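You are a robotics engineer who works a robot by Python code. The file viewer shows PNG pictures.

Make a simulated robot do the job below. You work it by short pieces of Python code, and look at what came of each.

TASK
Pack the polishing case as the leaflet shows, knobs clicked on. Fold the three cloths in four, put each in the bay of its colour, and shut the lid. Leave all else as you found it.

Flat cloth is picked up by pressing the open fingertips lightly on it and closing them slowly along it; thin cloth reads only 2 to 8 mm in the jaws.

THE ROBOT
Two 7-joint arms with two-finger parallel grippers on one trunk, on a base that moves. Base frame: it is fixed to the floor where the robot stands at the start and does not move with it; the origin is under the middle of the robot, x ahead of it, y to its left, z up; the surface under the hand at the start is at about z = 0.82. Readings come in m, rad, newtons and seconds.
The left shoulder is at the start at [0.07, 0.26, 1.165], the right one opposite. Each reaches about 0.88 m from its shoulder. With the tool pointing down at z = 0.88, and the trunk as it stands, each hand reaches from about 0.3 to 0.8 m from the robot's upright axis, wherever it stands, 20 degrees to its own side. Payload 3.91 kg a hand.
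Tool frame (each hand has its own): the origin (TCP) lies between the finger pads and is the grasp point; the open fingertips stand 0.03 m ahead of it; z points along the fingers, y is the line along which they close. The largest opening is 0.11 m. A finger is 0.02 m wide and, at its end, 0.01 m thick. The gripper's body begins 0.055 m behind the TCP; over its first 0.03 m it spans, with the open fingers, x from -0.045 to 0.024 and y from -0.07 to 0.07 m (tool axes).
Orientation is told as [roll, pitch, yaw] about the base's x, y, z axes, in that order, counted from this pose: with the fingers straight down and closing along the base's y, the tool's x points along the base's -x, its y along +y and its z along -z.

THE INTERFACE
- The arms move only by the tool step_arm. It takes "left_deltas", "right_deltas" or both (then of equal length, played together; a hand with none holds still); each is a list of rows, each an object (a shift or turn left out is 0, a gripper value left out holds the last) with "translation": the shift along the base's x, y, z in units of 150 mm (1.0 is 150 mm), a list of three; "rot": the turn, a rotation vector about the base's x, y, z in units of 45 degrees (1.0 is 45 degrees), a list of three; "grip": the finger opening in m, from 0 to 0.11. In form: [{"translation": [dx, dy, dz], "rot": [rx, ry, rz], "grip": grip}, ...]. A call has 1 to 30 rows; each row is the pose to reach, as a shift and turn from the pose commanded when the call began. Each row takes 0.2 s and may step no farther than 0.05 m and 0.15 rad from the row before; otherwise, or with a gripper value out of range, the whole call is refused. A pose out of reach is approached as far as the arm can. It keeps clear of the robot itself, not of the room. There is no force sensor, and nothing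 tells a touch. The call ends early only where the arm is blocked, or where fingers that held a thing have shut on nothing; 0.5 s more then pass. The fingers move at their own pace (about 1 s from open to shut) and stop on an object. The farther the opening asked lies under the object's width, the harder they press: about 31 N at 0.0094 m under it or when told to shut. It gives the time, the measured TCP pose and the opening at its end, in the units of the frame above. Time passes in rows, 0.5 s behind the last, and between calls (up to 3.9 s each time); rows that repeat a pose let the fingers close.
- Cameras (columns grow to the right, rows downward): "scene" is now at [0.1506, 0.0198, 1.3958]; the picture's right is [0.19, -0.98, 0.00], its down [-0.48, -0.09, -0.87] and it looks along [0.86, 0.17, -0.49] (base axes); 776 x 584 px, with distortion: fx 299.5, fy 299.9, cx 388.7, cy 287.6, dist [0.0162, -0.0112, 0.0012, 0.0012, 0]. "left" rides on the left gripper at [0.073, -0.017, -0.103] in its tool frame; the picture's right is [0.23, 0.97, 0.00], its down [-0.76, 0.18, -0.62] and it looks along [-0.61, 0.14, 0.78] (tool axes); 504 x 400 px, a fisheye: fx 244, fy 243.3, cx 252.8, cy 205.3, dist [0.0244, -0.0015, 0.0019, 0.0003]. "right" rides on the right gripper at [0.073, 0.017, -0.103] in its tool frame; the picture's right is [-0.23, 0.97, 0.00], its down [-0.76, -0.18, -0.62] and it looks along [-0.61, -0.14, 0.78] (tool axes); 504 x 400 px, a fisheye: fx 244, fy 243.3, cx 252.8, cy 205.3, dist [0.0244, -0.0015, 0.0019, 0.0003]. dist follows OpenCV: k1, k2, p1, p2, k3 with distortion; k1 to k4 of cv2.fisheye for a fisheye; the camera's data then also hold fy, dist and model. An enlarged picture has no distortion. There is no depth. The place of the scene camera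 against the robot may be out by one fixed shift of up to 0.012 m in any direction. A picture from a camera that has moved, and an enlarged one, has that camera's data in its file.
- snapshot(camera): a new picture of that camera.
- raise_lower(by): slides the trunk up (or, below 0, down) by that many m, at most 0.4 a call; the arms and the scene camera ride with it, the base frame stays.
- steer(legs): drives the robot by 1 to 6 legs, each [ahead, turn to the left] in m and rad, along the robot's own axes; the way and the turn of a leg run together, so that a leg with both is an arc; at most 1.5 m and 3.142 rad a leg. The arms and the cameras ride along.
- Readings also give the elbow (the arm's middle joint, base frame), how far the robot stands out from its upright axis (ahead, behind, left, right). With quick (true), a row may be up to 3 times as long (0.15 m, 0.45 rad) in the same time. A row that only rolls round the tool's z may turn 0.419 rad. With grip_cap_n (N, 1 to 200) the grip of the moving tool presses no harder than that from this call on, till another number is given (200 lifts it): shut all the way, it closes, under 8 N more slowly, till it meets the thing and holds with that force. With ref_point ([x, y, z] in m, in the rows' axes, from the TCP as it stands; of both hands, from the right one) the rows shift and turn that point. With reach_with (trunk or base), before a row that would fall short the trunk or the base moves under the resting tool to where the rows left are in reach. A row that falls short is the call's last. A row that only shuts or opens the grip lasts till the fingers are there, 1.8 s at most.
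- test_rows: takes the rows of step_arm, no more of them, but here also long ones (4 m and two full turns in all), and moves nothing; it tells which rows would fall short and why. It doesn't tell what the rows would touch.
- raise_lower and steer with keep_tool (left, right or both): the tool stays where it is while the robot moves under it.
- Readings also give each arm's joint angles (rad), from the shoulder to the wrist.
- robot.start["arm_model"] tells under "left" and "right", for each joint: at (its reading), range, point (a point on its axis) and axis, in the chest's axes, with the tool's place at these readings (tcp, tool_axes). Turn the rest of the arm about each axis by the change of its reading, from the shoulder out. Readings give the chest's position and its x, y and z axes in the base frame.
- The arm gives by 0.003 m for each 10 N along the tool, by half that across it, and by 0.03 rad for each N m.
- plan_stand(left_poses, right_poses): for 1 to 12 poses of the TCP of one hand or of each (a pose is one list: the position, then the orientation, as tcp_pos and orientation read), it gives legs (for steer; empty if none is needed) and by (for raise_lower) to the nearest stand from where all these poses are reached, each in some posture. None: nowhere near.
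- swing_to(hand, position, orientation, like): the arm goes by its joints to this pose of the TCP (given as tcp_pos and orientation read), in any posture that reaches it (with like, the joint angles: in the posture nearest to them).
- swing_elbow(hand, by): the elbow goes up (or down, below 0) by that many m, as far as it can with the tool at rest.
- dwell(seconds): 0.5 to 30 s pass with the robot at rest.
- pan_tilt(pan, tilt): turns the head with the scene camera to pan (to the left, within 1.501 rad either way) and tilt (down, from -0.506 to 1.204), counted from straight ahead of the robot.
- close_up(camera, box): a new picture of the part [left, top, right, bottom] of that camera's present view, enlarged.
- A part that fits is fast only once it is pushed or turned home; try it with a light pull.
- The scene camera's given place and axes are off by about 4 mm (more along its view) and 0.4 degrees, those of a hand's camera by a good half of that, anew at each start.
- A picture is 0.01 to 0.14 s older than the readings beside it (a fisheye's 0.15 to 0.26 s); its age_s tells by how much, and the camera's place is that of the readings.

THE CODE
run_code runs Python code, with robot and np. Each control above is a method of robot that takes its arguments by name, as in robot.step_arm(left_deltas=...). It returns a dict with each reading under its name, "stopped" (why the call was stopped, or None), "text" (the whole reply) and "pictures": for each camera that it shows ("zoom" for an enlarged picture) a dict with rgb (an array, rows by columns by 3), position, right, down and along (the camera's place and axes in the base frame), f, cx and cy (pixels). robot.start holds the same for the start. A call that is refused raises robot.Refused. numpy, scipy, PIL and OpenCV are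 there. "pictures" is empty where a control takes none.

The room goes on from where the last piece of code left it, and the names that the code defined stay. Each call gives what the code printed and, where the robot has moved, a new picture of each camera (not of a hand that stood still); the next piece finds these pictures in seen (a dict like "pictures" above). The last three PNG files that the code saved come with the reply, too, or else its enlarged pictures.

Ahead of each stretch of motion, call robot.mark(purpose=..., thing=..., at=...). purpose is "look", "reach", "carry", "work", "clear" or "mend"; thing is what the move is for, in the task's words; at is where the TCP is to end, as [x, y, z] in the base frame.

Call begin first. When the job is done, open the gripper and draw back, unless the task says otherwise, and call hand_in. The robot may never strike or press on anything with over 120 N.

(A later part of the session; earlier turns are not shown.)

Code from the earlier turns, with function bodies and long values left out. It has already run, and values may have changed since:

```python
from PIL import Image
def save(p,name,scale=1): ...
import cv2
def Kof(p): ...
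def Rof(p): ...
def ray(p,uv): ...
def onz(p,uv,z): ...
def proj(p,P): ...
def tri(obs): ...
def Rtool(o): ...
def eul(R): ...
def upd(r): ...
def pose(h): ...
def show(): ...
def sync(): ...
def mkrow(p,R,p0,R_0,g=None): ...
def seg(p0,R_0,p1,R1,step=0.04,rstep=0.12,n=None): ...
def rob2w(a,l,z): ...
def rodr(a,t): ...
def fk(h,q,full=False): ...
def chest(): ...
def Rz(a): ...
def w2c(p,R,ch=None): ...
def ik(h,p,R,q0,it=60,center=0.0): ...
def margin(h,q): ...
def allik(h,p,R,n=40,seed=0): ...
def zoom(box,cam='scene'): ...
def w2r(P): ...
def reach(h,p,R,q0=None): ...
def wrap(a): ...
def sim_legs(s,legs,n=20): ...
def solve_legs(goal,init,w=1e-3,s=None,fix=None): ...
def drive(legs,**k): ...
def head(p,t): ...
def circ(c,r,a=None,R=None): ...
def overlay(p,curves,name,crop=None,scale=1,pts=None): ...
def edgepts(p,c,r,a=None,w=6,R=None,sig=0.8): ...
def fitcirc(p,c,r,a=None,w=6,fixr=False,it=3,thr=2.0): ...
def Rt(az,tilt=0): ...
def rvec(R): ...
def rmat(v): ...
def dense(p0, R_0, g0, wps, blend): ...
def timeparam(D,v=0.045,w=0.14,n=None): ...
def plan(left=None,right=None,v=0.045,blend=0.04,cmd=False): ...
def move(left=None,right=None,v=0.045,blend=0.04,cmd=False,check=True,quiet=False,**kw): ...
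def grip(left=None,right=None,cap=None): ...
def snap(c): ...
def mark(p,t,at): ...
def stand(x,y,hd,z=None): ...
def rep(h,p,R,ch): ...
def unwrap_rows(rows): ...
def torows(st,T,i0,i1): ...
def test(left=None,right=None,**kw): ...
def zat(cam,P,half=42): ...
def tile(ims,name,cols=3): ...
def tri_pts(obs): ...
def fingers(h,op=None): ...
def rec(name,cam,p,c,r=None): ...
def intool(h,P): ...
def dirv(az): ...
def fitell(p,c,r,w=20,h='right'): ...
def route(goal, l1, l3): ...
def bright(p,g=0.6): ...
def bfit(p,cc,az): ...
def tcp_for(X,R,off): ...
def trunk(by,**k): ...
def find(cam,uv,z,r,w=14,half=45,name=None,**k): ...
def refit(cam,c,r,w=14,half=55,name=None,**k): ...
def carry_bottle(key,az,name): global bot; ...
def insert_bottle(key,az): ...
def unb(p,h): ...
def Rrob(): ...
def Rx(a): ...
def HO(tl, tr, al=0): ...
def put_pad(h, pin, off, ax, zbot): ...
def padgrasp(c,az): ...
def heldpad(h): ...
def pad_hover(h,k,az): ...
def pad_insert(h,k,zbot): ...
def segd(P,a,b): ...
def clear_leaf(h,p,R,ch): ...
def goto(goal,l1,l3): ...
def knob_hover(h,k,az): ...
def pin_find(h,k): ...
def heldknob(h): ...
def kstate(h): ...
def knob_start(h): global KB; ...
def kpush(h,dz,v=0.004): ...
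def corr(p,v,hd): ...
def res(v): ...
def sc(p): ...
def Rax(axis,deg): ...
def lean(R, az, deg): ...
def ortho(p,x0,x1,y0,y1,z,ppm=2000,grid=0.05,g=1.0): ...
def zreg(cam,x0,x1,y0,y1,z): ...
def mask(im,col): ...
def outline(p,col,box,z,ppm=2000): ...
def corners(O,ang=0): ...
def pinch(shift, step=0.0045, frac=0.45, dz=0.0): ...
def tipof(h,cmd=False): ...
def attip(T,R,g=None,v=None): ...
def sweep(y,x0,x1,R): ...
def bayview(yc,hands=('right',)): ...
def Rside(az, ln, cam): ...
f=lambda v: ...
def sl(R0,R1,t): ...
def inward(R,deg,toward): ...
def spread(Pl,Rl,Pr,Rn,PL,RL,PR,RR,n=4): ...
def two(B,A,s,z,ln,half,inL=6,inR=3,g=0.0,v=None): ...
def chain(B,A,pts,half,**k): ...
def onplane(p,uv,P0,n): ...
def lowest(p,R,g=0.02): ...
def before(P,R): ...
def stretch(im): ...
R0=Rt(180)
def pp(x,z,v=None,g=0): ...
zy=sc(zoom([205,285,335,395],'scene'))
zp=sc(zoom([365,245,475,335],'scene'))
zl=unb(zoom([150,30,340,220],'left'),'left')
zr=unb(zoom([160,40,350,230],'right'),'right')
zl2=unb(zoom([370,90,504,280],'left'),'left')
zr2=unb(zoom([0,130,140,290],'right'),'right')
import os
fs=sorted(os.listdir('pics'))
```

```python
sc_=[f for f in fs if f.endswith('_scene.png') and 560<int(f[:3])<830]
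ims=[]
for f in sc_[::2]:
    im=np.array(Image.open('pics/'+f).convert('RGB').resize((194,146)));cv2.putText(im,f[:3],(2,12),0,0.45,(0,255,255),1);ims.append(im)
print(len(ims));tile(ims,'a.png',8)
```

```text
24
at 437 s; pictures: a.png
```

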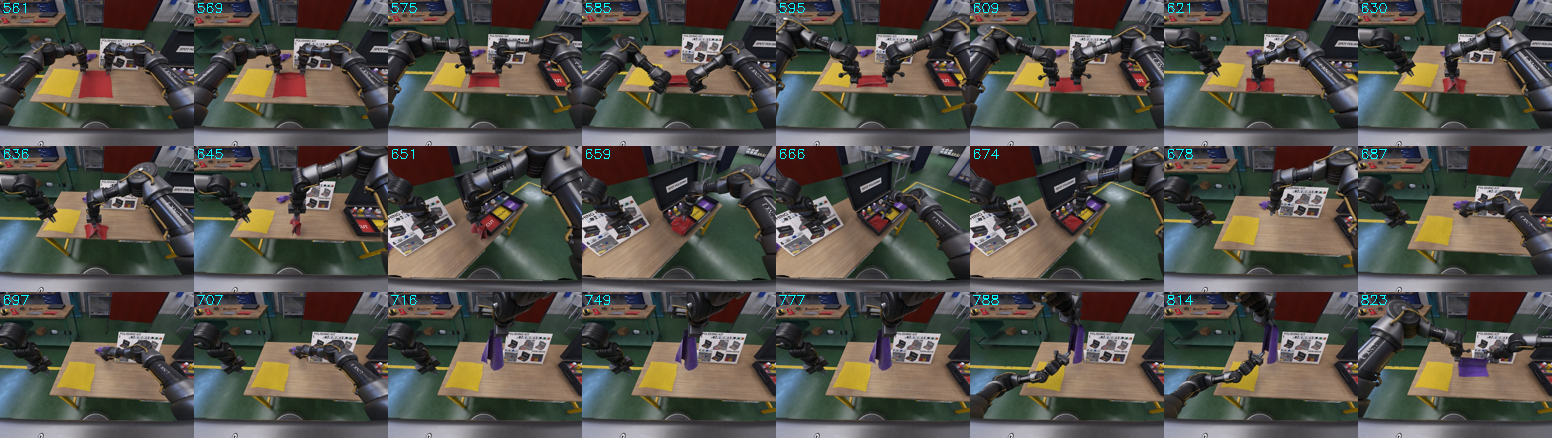

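```python
sel=[f for f in fs if f.endswith('.png') and 640<=int(f[:3])<=677 and ('zoom' in f or 'right' in f)]
ims=[]
for f in sel:
    im=Image.open('pics/'+f).convert('RGB');im.thumbnail((388,300));im=np.array(im);im=(255*(im/255.)**0.7).astype(np.uint8);cv2.putText(im,f[:-4],(2,12),0,0.45,(0,255,255),1);ims.append(im)
print(len(ims));tile(ims[:16],'a.png',4);tile(ims[16:],'b.png',4)
```

```text
19
at 437 s; pictures: a.png, b.png
```

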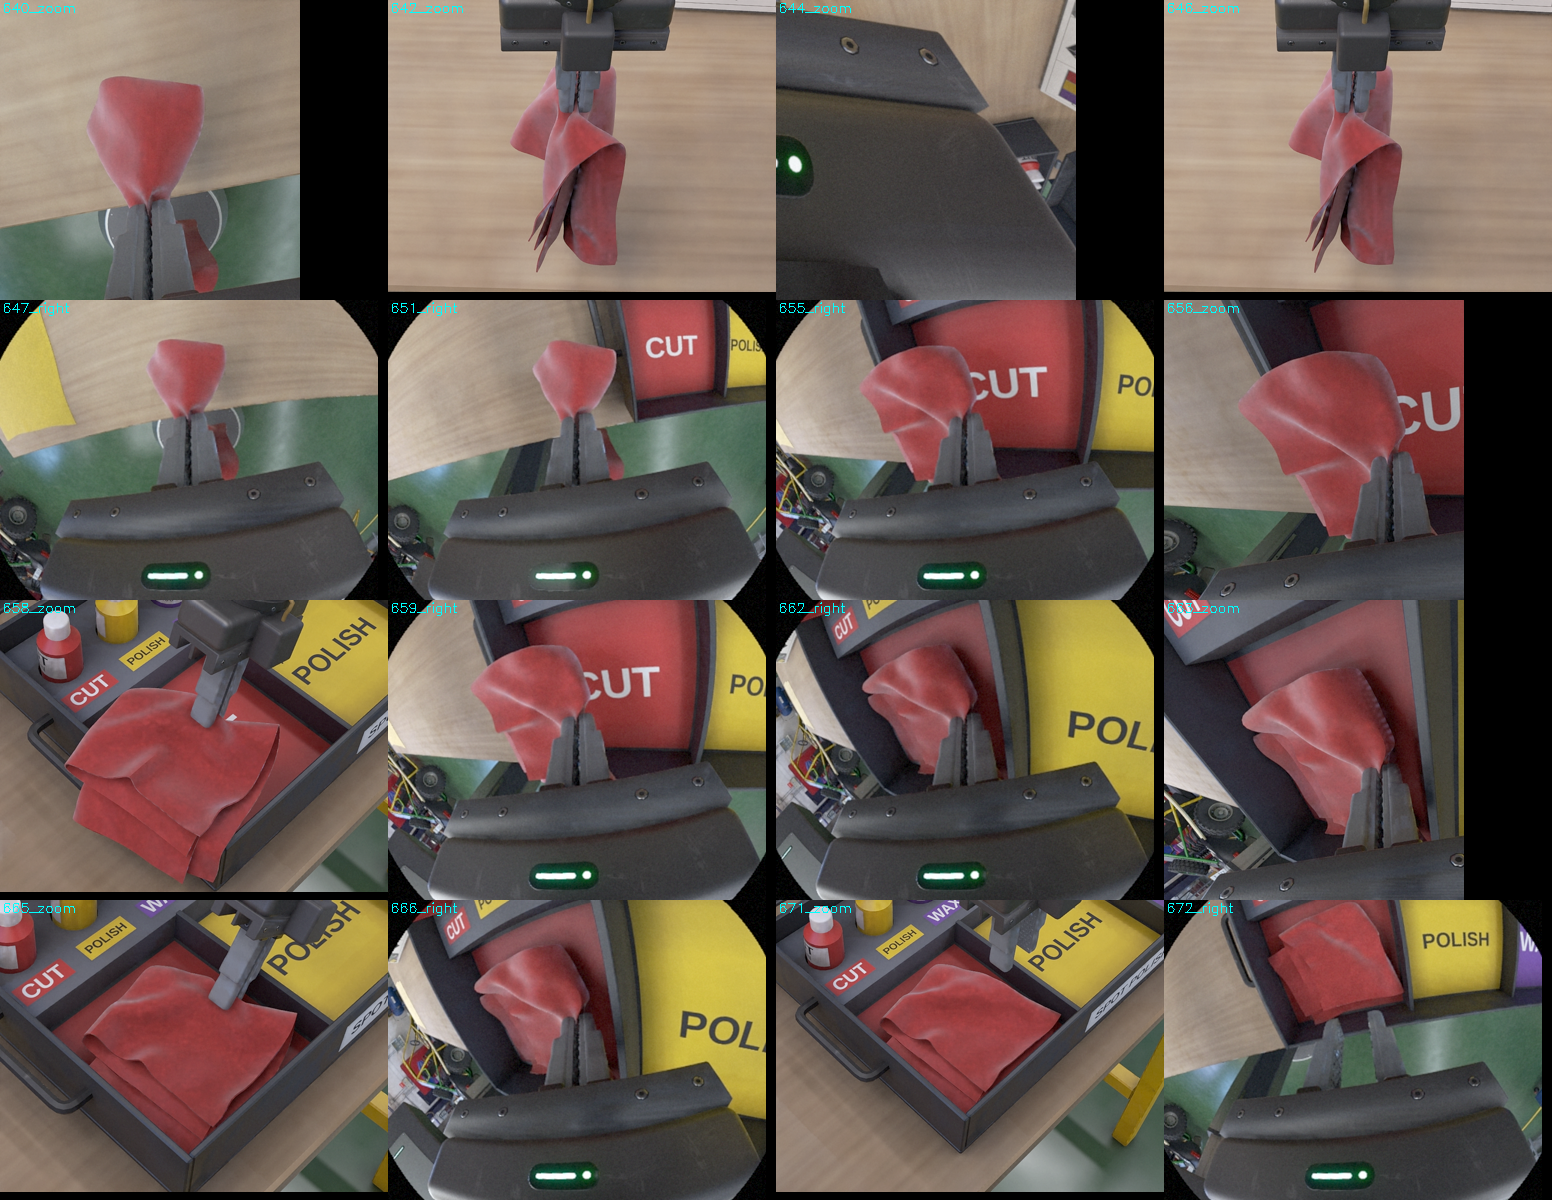

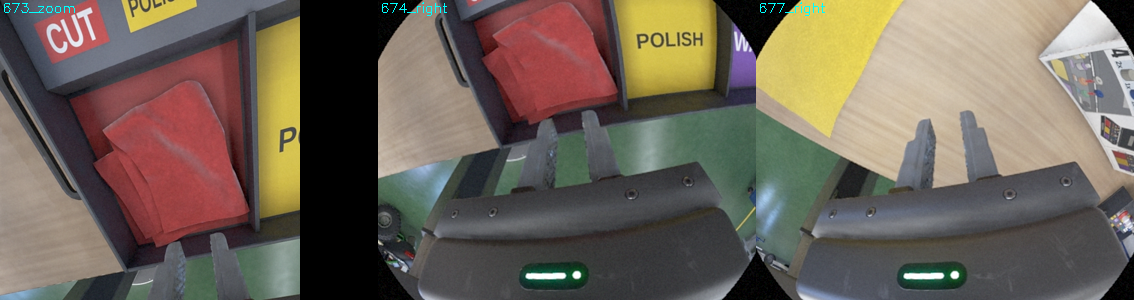

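```python
def LY(y,z,ln,x=0.81,v=None,g=0): return attip([x,y,z],lean(R0,270,ln),g,v)
W1=[LY(-1.27,1.02,25),LY(-1.405,0.985,45),LY(-1.41,0.90,52)]
W2=[LY(-1.34,0.866,52),LY(-1.25,0.852,48),LY(-1.18,0.845,42)]
print(test(left=W1+W2))
mark('mend','yellow cloth',W1[-1][0])
move(left=W1,v=0.035)
zy=zat('scene',tipof('left')+[0,0,-0.04],50);zl=unb(zoom([120,0,380,260],'left'),'left')
tile([bright(zy,0.7)['rgb'],bright(zl,0.7)['rgb']],'a.png',2)
```

```text
(15, 'left hand would fall short: row 7, 8, 9, 10, 11 (row 7: joint 3, 5 at its end (1 is at the shoulder); short by 0.034 m and 0.105 rad; another posture of the arm reaches the last pose; with reach_with the robot looks for a place from which the rows are in reach)')
Traceback (most recent call last):
  File "code169", line 6, in <module>
    move(left=W1,v=0.035)
    ~~~~^^^^^^^^^^^^^^^^^
  File "code20", line 62, in move
    if 'every row is in reach' not in t: raise RuntimeError('not moved: '+t)
                                         ^^^^^^^^^^^^^^^^^^^^^^^^^^^^^^^^^^^
RuntimeError: not moved: left hand would fall short: row 8, 9, 10, 11, 12 (row 8: joint 3, 5 at its end (1 is at the shoulder); short by 0.009 m and 0.017 rad; another posture of the arm reaches the last pose; with reach_with the robot looks for a place from which the rows are in reach)
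at 437 s; pictures: scene
```

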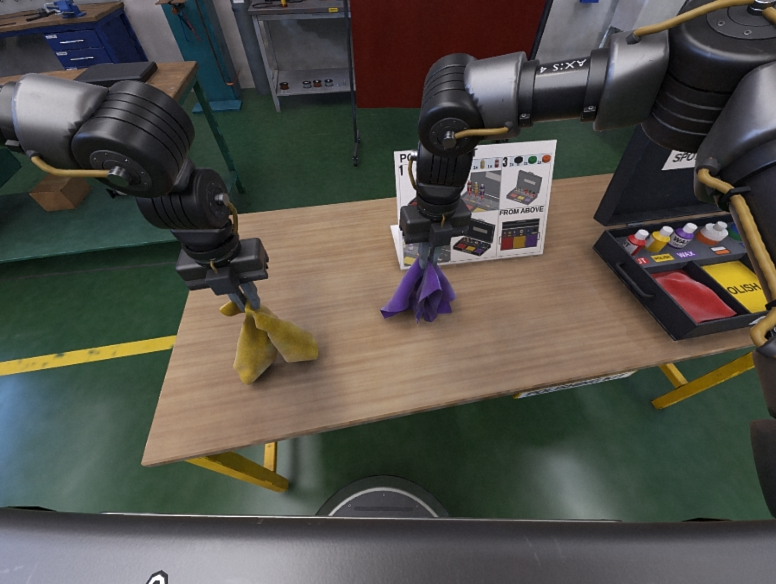

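```python
for x in (0.81,0.74,0.68):
  for ln in (45,38,30):
    W1=[LY(-1.27,1.02,ln/2,x),LY(-1.405,0.985,ln*0.9,x),LY(-1.41,0.90,ln,x)]
    W2=[LY(-1.34,0.866,ln,x),LY(-1.25,0.852,ln,x),LY(-1.18,0.845,min(ln,40),x)]
    print(x,ln,test(left=W1+W2)[1][:130])
```

```text
0.81 45 left hand would fall short: row 7, 8, 9 (row 7: joint 3, 5 at its end (1 is at the shoulder); short by 0.022 m and 0.052 rad; anot
0.81 38 left hand would fall short: row 7, 8 (row 7: joint 3, 5 at its end (1 is at the shoulder); short by 0.003 m and 0.0 rad; another p
0.81 30 every row is in reach
0.74 45 left hand would fall short: row 8 (row 8: joint 3, 5 at its end (1 is at the shoulder); short by 0.031 m and 0.07 rad; another pos
0.74 38 every row is in reach
0.74 30 every row is in reach
0.68 45 every row is in reach
0.68 38 every row is in reach
0.68 30 every row is in reach
at 437 s; pictures: scene
```

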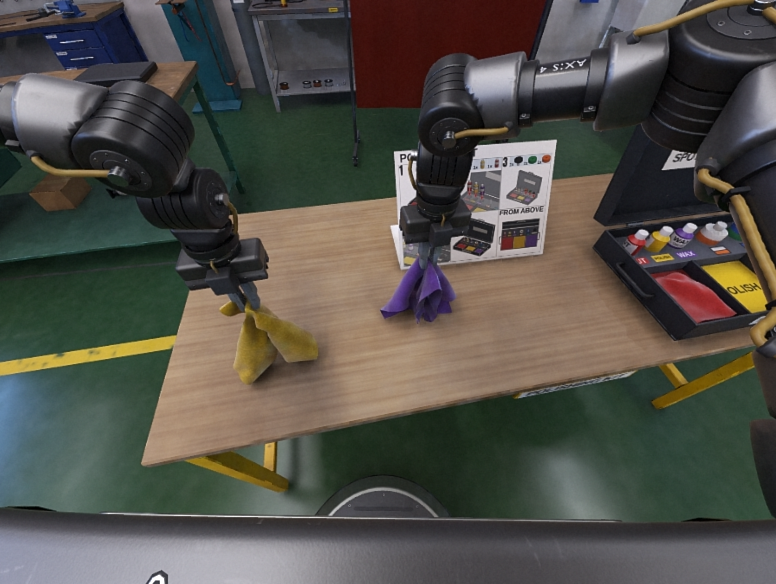

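```python
x=0.72;ln=40
W1=[LY(-1.27,1.02,ln/2,0.76),LY(-1.40,0.985,ln*0.9,x),LY(-1.405,0.895,ln,x)]
W2=[LY(-1.34,0.866,ln,x),LY(-1.25,0.852,ln,x),LY(-1.18,0.845,ln,x)]
print(test(left=W1+W2))
mark('mend','yellow cloth',W1[-1][0])
move(left=W1,v=0.035)
zy=zat('scene',tipof('left')+[0,0,-0.04],50);zl=unb(zoom([120,0,380,260],'left'),'left')
tile([bright(zy,0.7)['rgb'],bright(zl,0.7)['rgb']],'a.png',2)
```

```text
(15, 'every row is in reach')
left 12 rows; at [ 0.72   -1.386   0.9177] err mm [ 0.  -0.3 -0.3] rot [ 0.    -0.004 -0.003] open 0.01 q [1.785, 0.637, -2.532, 1.667, -1.384, -0.147, -0.344]
at 441 s; pictures: scene, left, a.png
```

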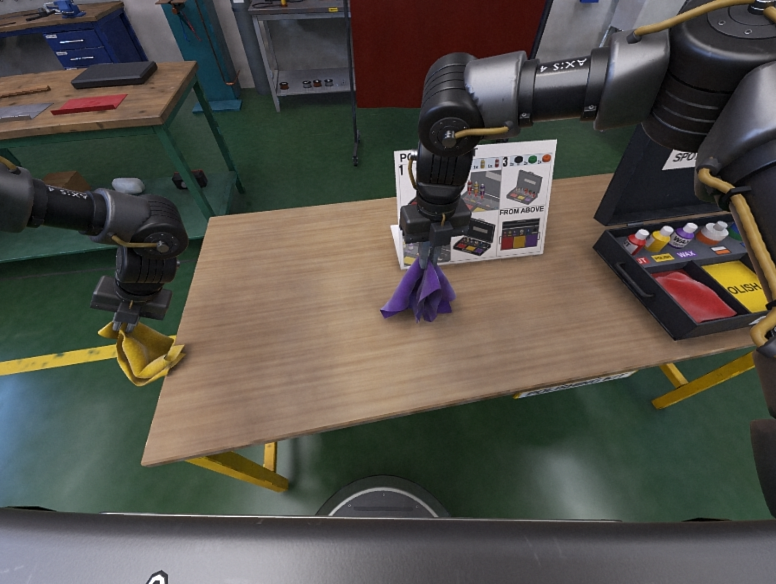

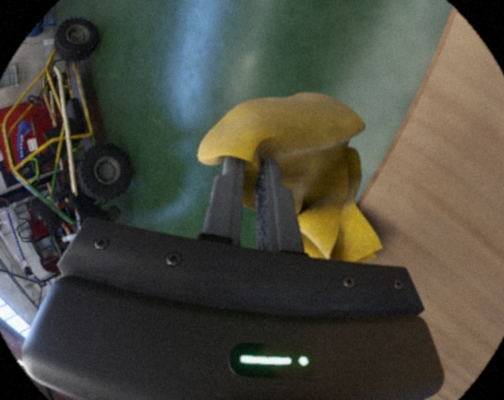

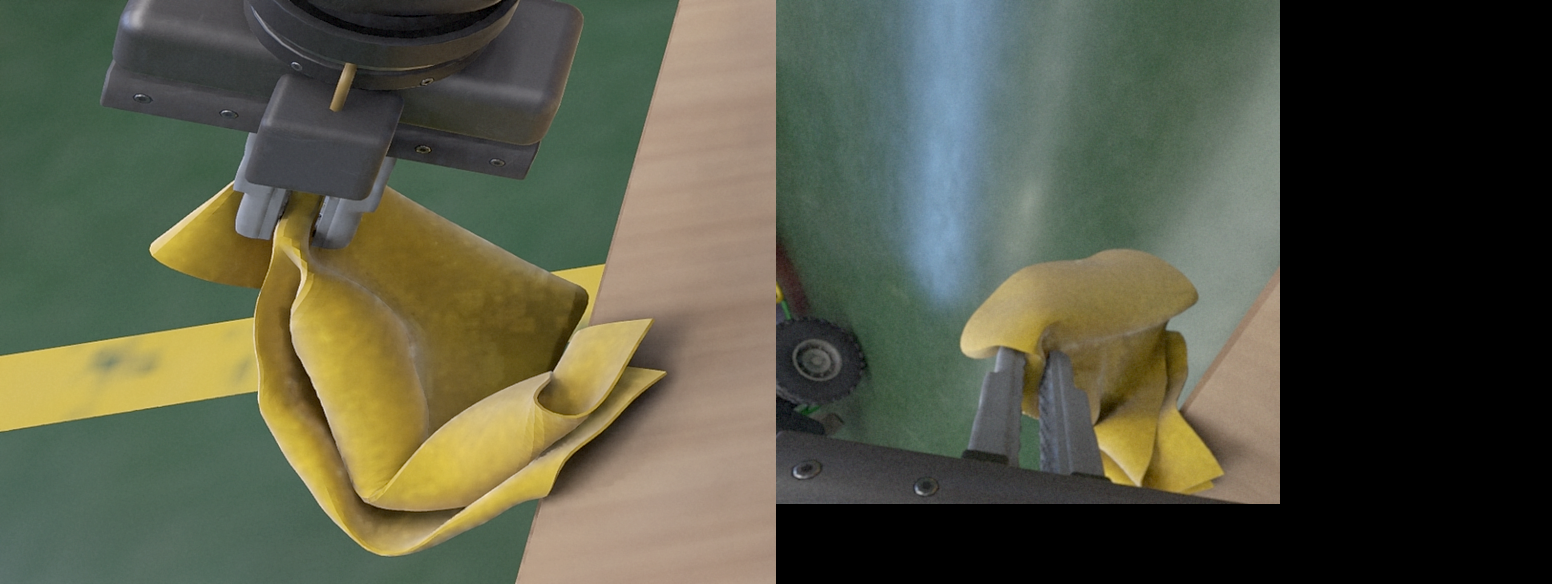

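```python
for ln_ in (40,35,30):
    W1=[LY(-1.455,0.885,ln_,x),LY(-1.455,0.86,ln_,x)]
    t=test(left=W1)[1];print(ln_,t[:100])
    if 'every' in t: break
mark('mend','yellow cloth',W1[-1][0])
move(left=W1,v=0.025,blend=0.01)
zy=zat('scene',tipof('left')+[0,0,-0.04],50);zl=unb(zoom([120,0,380,260],'left'),'left')
tile([bright(zy,0.7)['rgb'],bright(zl,0.7)['rgb']],'a.png',2)
```

```text
40 every row is in reach
left 4 rows; at [ 0.7194 -1.4351  0.883 ] err mm [-0.6  0.6  0. ] rot [ 0.     0.005 -0.004] open 0.01 q [1.71, 0.733, -2.534, 1.573, -1.314, -0.241, -0.466]
at 446 s; pictures: scene, left, a.png
```

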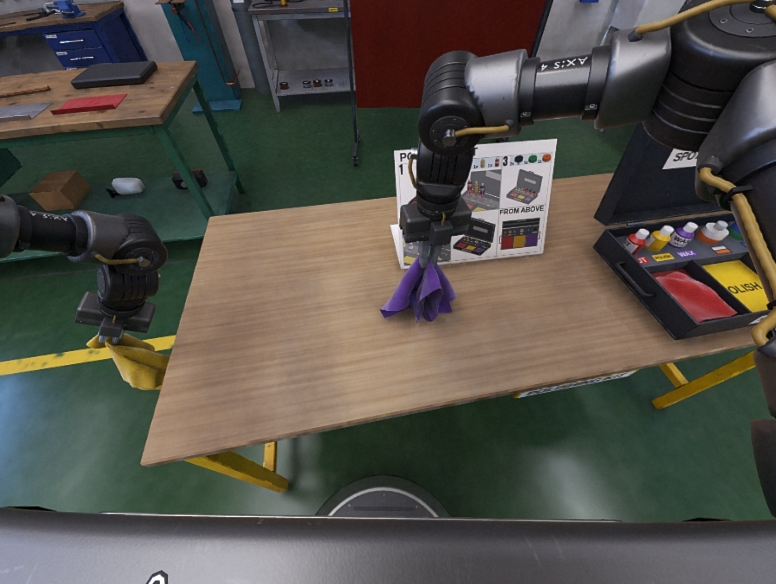

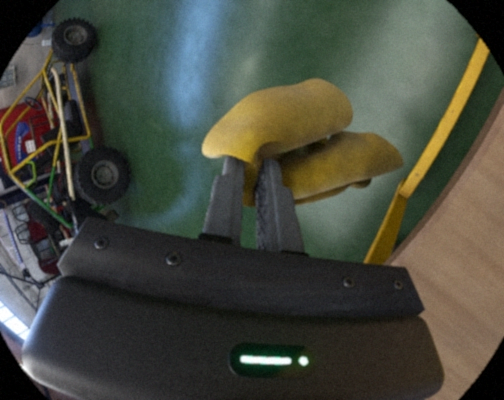

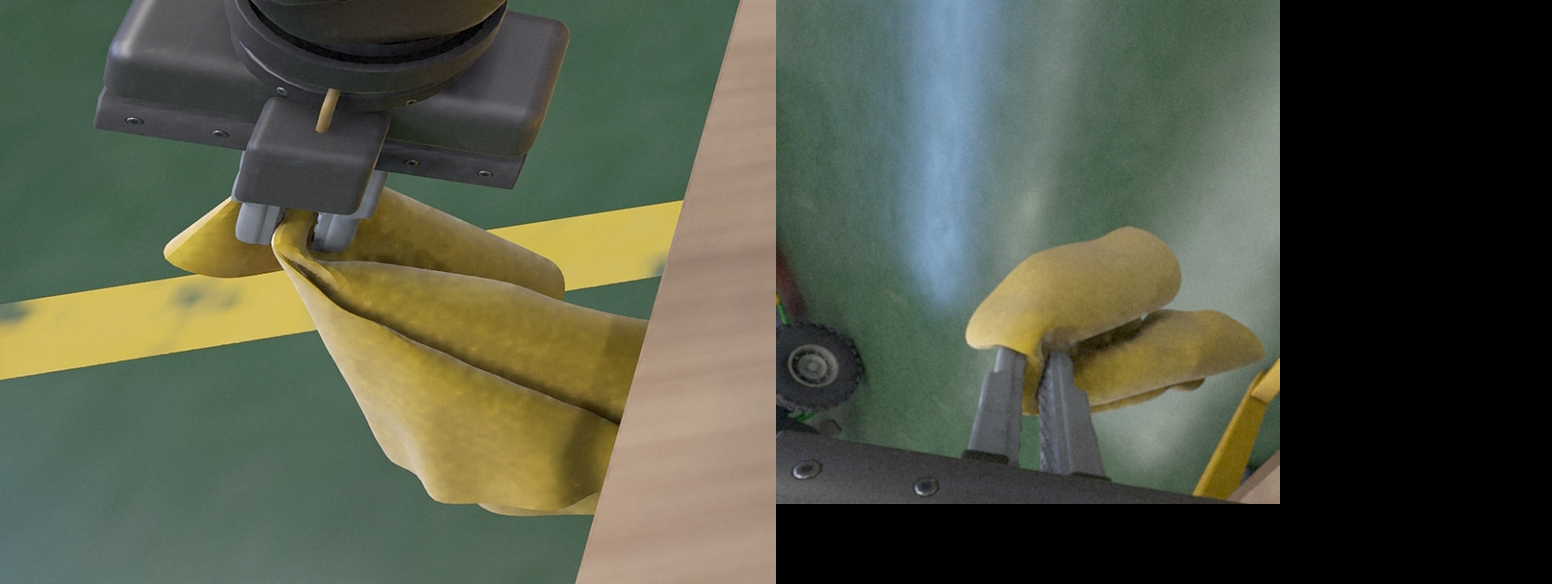

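```python
W2=[LY(-1.36,0.853,40,x),LY(-1.27,0.846,40,x),LY(-1.17,0.842,40,x)]
mark('mend','yellow cloth',W2[-1][0])
move(left=W2,v=0.022)
zy=zat('scene',tipof('left')+[0,-0.06,-0.01],60);zl=unb(zoom([60,20,340,300],'left'),'left')
tile([bright(zy,0.7)['rgb'],bright(zl,0.7)['rgb']],'a.png',2)
```

```text
left 14 rows; at [ 0.7196 -1.1508  0.8649] err mm [-0.4 -0.1 -0.1] rot [ 0.    -0.002  0.005] open 0.01 q [1.606, 0.051, -2.491, 1.367, -1.379, 0.188, -0.084]
at 450 s; pictures: scene, left, a.png
```

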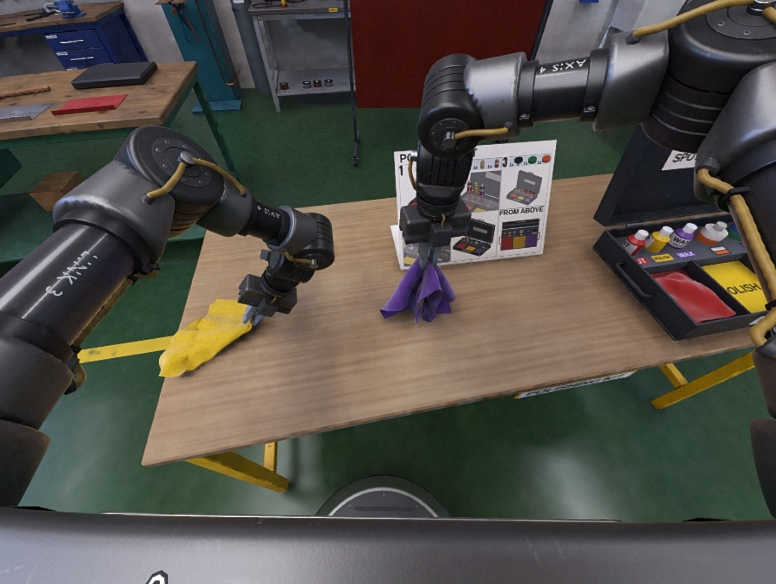

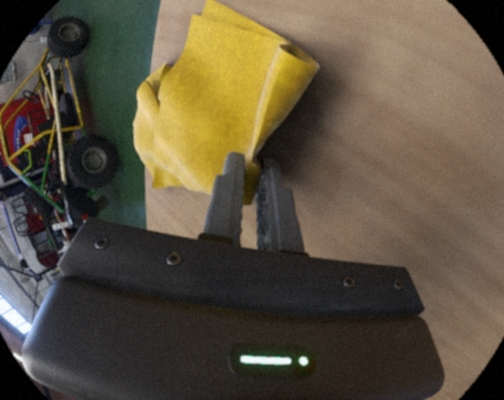

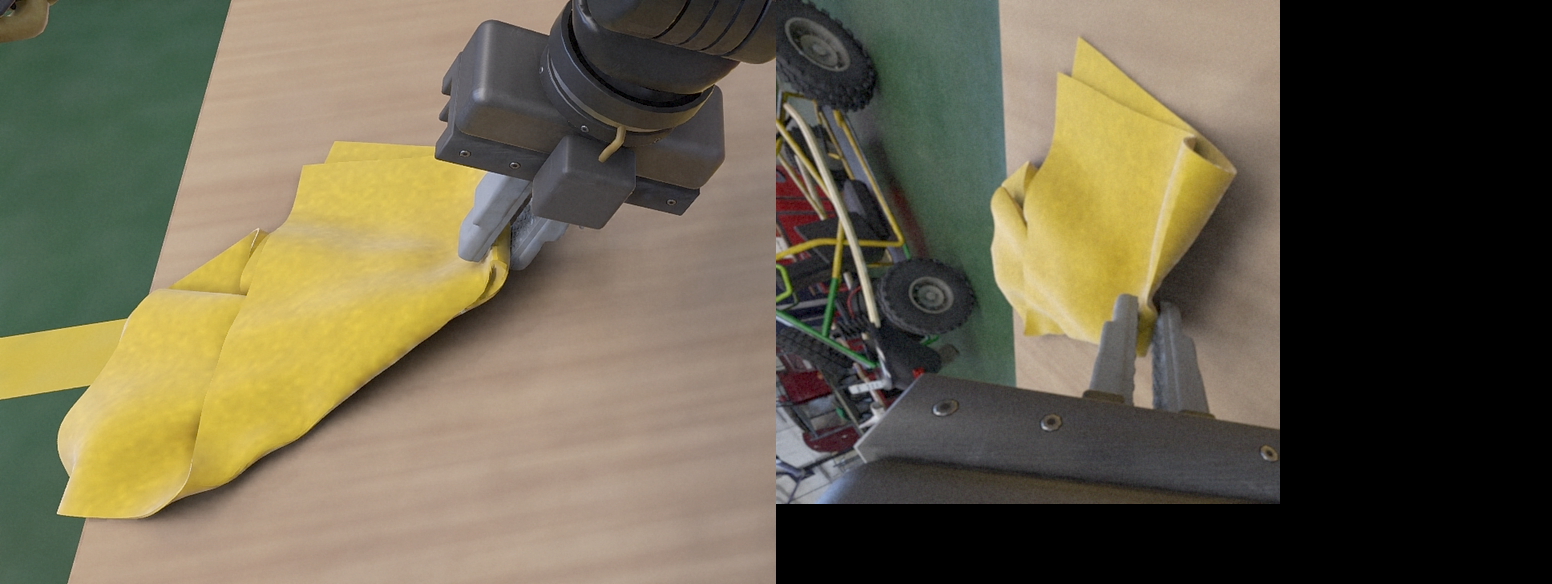

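```python
Pl=rob2w(0.45,0.27,1.235);Pr=rob2w(0.49,-0.20,1.10);print(Pl,Pr)
pr,Rr=pose('right');pl,Rl=pose('left')
Lw=[(pl+[0.02,-0.03,0.12],sl(Rl,R0,0.6),0,None),(Pl,R0,0,None)];Rw=[(Pr,R0,0,None)]
mark('carry','yellow and purple cloths',Pl)
move(left=Lw,right=Rw,v=0.035)
zy=zat('scene',tipof('left')+[0,0,-0.12],90);zp=zat('scene',tipof('right')+[0,0,-0.07],55)
tile([bright(zy,0.7)['rgb'],bright(zp,0.6)['rgb']],'a.png',2)
```

```text
[ 0.789  -1.1362  1.235 ] [ 0.857  -0.6694  1.1   ]
left 12 rows; at [ 0.7901 -1.1359  1.2352] err mm [1.1 0.3 0.2] rot [-0.005  0.002  0.   ] open 0.0101 q [2.546, 0.583, -2.161, 1.991, -1.279, 0.717, -0.073]
right 12 rows; at [ 0.8574 -0.6691  1.1   ] err mm [0.4 0.3 0. ] rot [-0.002  0.002 -0.003] open 0.0095 q [2.124, 0.468, -2.011, 1.963, -1.22, 0.386, -0.34]
at 453 s; pictures: scene, right, left, a.png
```

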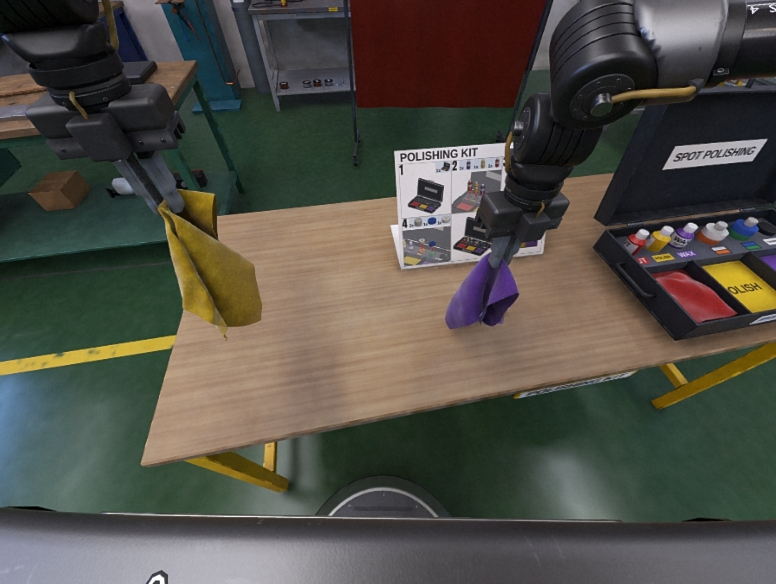

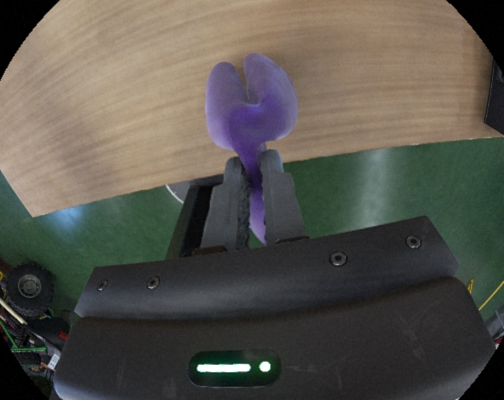

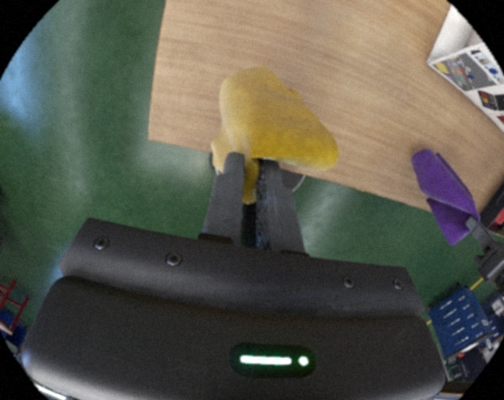

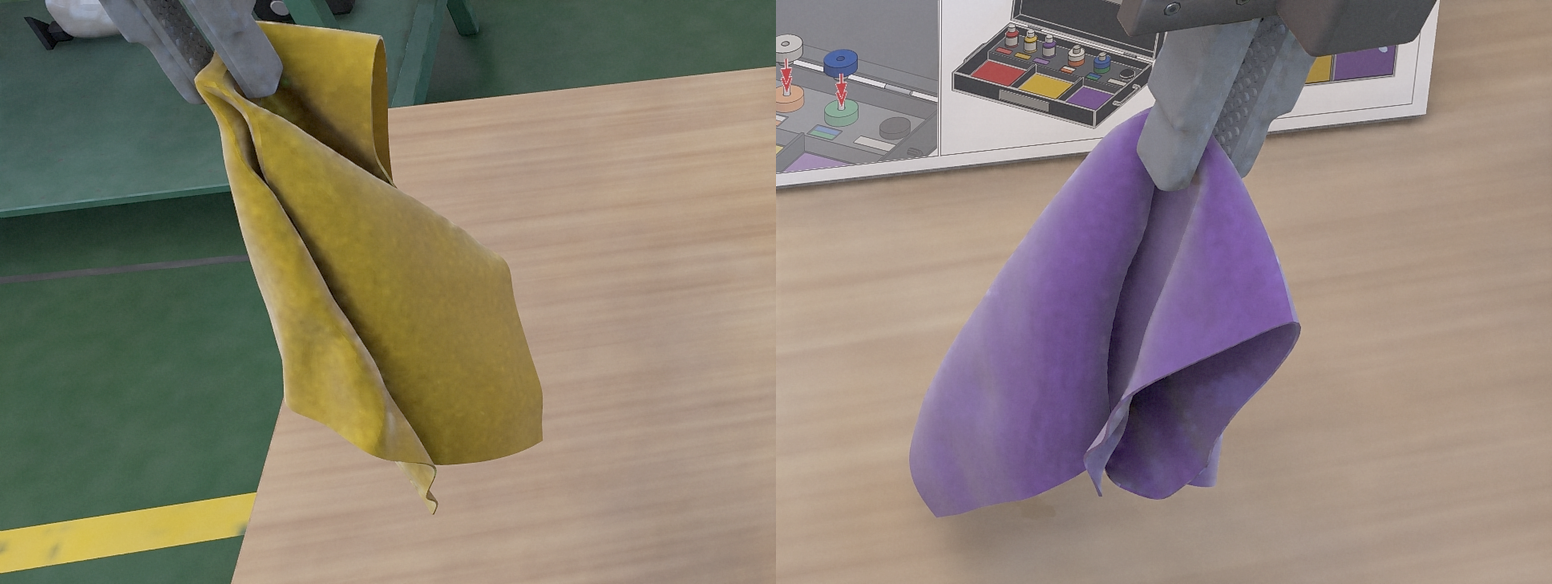

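```python
zp=sc(zoom([430,245,540,340],'scene'));zl=unb(zoom([395,130,504,260],'left'),'left');zr=unb(zoom([180,30,330,180],'right'),'right')
zy=sc(zoom([150,180,290,350],'scene'))
tile([bright(zp,0.55)['rgb'],bright(zy,0.7)['rgb']],'a.png',2)
tile([bright(zl,0.5)['rgb'],bright(zr,0.6)['rgb']],'b.png',2)
```

```text
at 456 s; pictures: a.png, b.png
```

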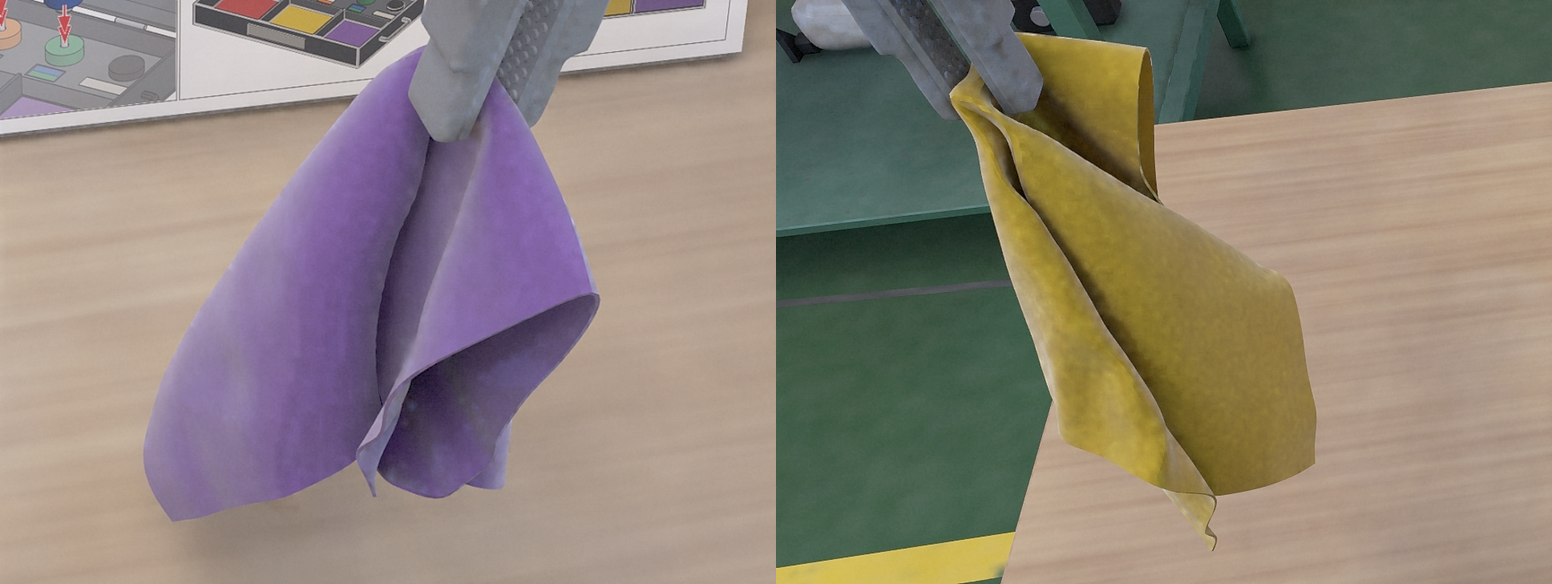

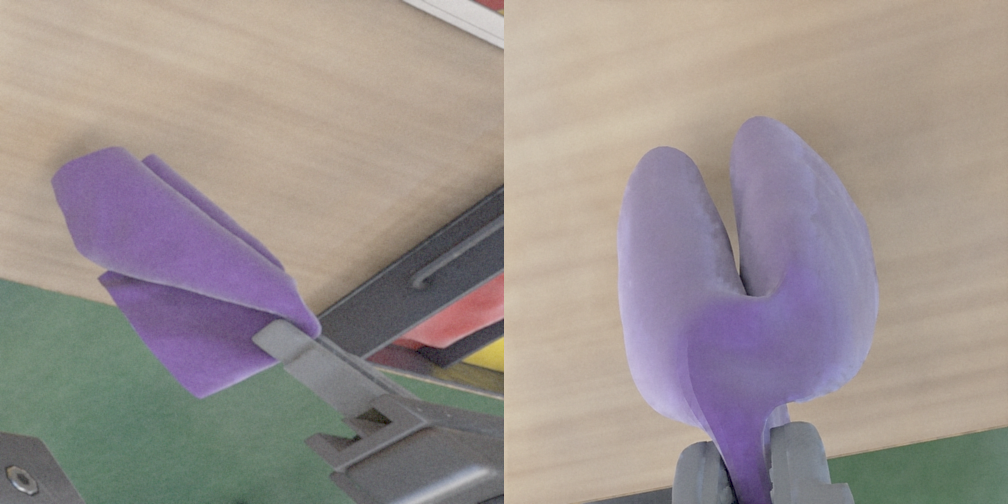

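```python
print(tri([(zp,(374,497)),(zl,(99,279))]),tri([(zp,(598,295)),(zl,(200,399))]),tri([(zp,(173,520)),(zl,(53,182))]))
x=0.79
W=[LY(-1.33,1.17,8,x),LY(-1.43,1.09,15,x),LY(-1.42,0.99,22,x),LY(-1.33,0.905,28,x),LY(-1.215,0.848,30,x)]
print(test(left=W))
mark('mend','yellow cloth',W[-1][0])
move(left=W,v=0.04)
zy=zat('scene',tipof('left')+[0,-0.08,-0.01],70);zl2=unb(zoom([60,20,340,300],'left'),'left')
tile([bright(zy,0.7)['rgb'],bright(zl2,0.7)['rgb']],'a.png',2)
```

```text
(array([ 0.9098, -0.6891,  0.9522]), [0.0007639360072935532, 0.0007639360072935606]) (array([ 0.9312, -0.6716,  1.0767]), [1.9589657719728702e-05, 1.958965771969118e-05]) (array([ 0.8581, -0.7215,  0.8648]), [0.0007689314700432937, 0.0007689314700431793])
(16, 'left hand would fall short: row 6, 7, 8, 9 (row 6: joint 3, 5 at its end (1 is at the shoulder); short by 0.034 m and 0.035 rad; another posture of the arm reaches the last pose; with reach_with the robot looks for a place from which the rows are in reach)')
Traceback (most recent call last):
  File "code176", line 6, in <module>
    move(left=W,v=0.04)
    ~~~~^^^^^^^^^^^^^^^
  File "code20", line 62, in move
    if 'every row is in reach' not in t: raise RuntimeError('not moved: '+t)
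                                         ^^^^^^^^^^^^^^^^^^^^^^^^^^^^^^^^^^^
RuntimeError: not moved: left hand would fall short: row 6, 7, 8, 9, 10 (row 6: joint 3, 5 at its end (1 is at the shoulder); short by 0.007 m and 0.0 rad; another posture of the arm reaches the last pose; with reach_with the robot looks for a place from which the rows are in reach)
at 456 s; pictures: scene
```

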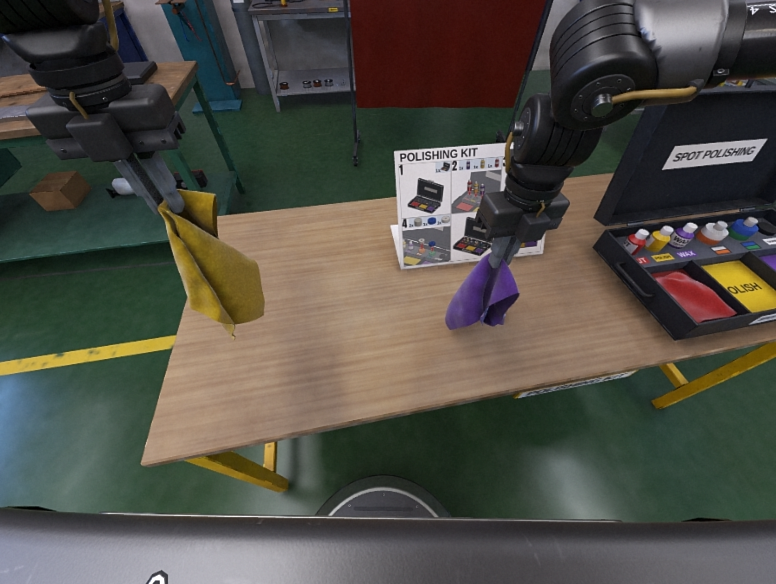

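```python
W=[LY(-1.33,1.16,0,x),LY(-1.42,1.08,0,x),LY(-1.41,0.99,8,x),LY(-1.33,0.905,20,x),LY(-1.215,0.848,28,x)]
print(test(left=W))
mark('mend','yellow cloth',W[-1][0])
move(left=W,v=0.04)
zy=zat('scene',tipof('left')+[0,-0.08,-0.01],70);zl2=unb(zoom([60,20,340,300],'left'),'left')
tile([bright(zy,0.7)['rgb'],bright(zl2,0.7)['rgb']],'a.png',2)
```

```text
(16, 'left hand would fall short: row 6, 7, 8 (row 6: joint 3, 5 at its end (1 is at the shoulder); short by 0.01 m and 0.0 rad; another posture of the arm reaches the last pose; with reach_with the robot looks for a place from which the rows are in reach)')
Traceback (most recent call last):
  File "code177", line 4, in <module>
    move(left=W,v=0.04)
    ~~~~^^^^^^^^^^^^^^^
  File "code20", line 62, in move
    if 'every row is in reach' not in t: raise RuntimeError('not moved: '+t)
                                         ^^^^^^^^^^^^^^^^^^^^^^^^^^^^^^^^^^^
RuntimeError: not moved: left hand would fall short: row 7, 8, 9, 10 (row 7: joint 3, 5 at its end (1 is at the shoulder); short by 0.02 m and 0.0 rad; another posture of the arm reaches the last pose; with reach_with the robot looks for a place from which the rows are in reach)
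at 456 s; pictures: scene
```

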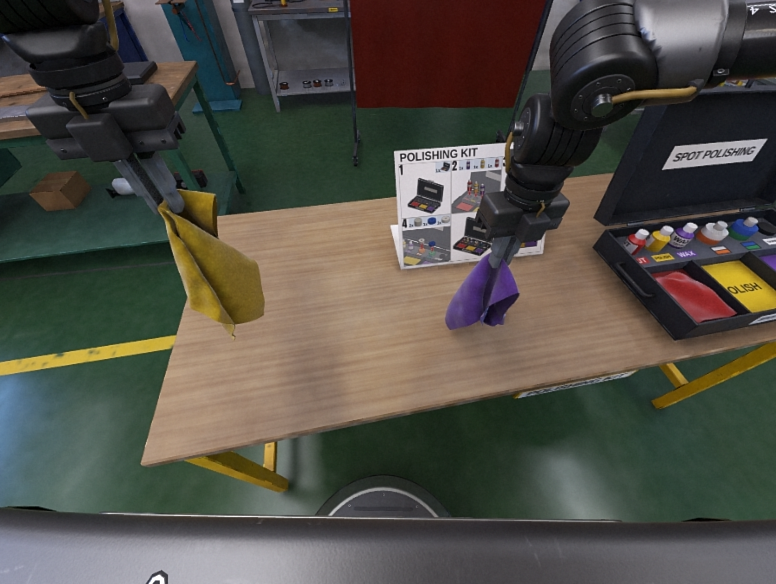

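```python
ok=None
for x in (0.79,0.76,0.73):
  for l0 in (0,-10,-20):
    W=[LY(-1.27,1.11,l0/2,x),LY(-1.41,1.06,l0,x),LY(-1.41,0.985,l0/2,x),LY(-1.33,0.905,15,x),LY(-1.215,0.848,28,x)]
    t=test(left=W,v=0.04)[1];print(x,l0,t[:110])
    if 'every' in t and ok is None: ok=(x,l0,W)
```

```text
0.79 0 left hand would fall short: row 8 (row 8: joint 3, 5 at its end (1 is at the shoulder); short by 0.004 m and 0
0.79 -10 left hand would fall short: row 8 (row 8: joint 3, 5 at its end (1 is at the shoulder); short by 0.005 m and 0
0.79 -20 left hand would fall short: row 9 (row 9: joint 3, 5 at its end (1 is at the shoulder); short by 0.025 m and 0
0.76 0 every row is in reach
0.76 -10 every row is in reach
0.76 -20 every row is in reach
0.73 0 every row is in reach
0.73 -10 every row is in reach
0.73 -20 every row is in reach
at 456 s; pictures: scene
```

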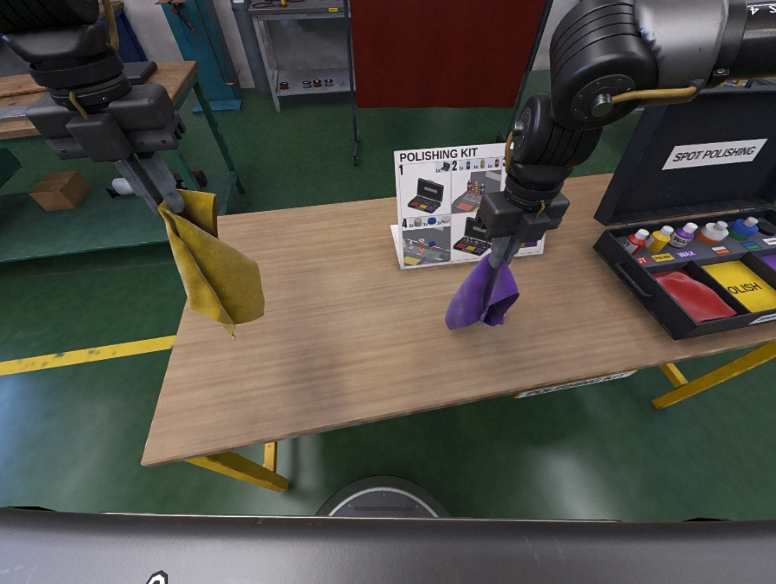

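```python
x,l0,W=ok
W[-1]=LY(-1.225,0.848,28,0.78)
mark('mend','yellow cloth',W[-1][0])
move(left=W,v=0.04)
zy=zat('scene',tipof('left')+[0,-0.08,-0.01],70);zl2=unb(zoom([60,20,340,300],'left'),'left')
tile([bright(zy,0.7)['rgb'],bright(zl2,0.7)['rgb']],'a.png',2)
```

```text
left 17 rows; at [ 0.7784 -1.2105  0.8749] err mm [-1.6  0.4  0.4] rot [ 0.004 -0.003  0.003] open 0.0101 q [1.677, 0.414, -2.34, 1.855, -1.33, -0.066, 0.066]
at 461 s; pictures: scene, left, a.png
```

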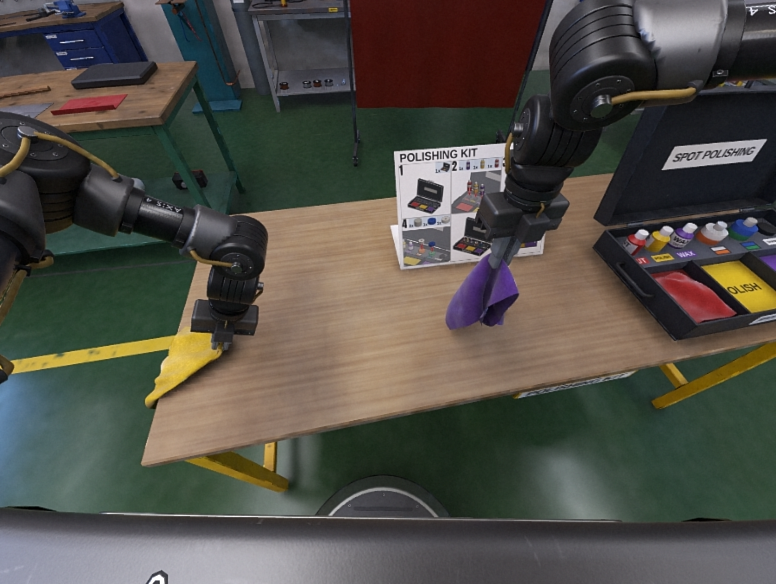

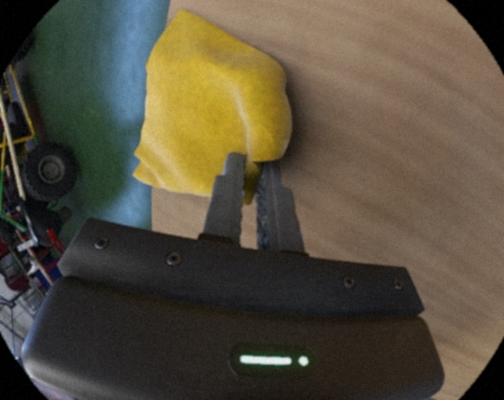

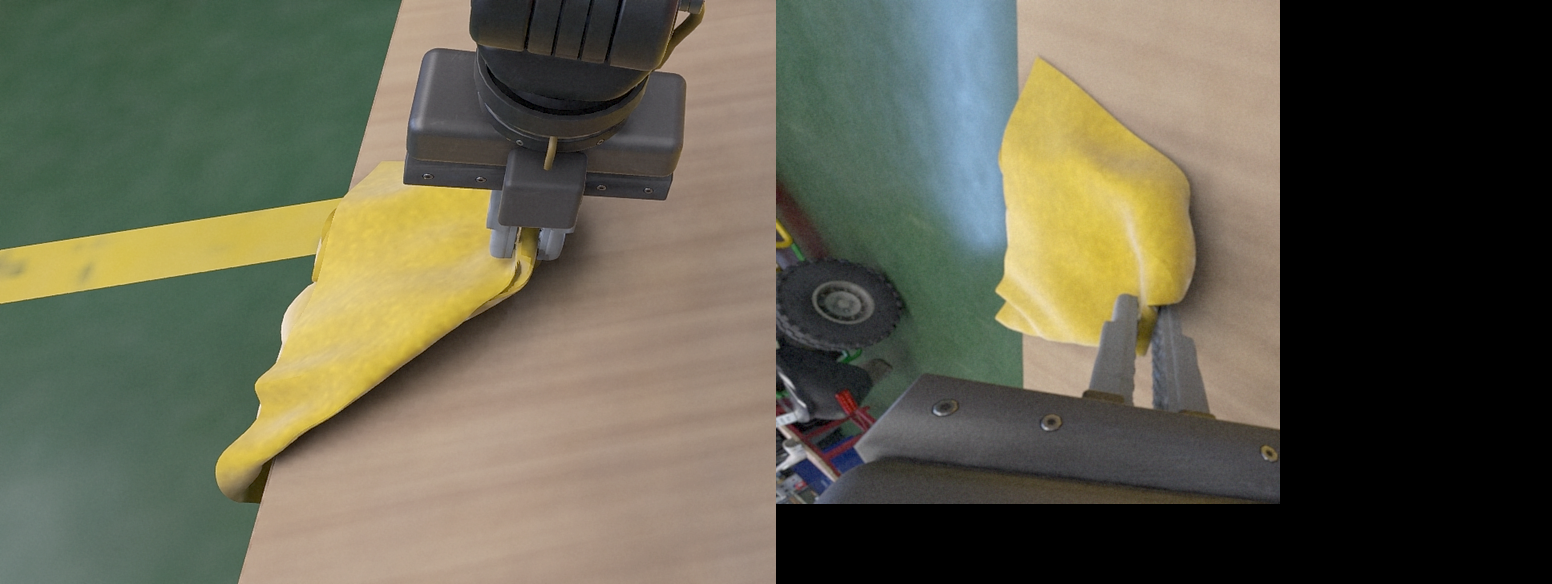

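```python
W=[LY(-1.175,0.843,28,0.78)]
mark('mend','yellow cloth',W[-1][0])
move(left=W,v=0.025)
zy=zat('scene',tipof('left')+[0.02,-0.11,-0.01],60);zl2=unb(zoom([60,20,340,300],'left'),'left')
tile([bright(zy,0.7)['rgb'],bright(zl2,0.7)['rgb']],'a.png',2)
```

```text
left 2 rows; at [ 0.7807 -1.1609  0.8697] err mm [0.7 0.  0.2] rot [-0.003  0.007 -0.005] open 0.0101 q [1.642, 0.295, -2.295, 1.796, -1.358, -0.028, 0.127]
at 462 s; pictures: scene, left, a.png
```

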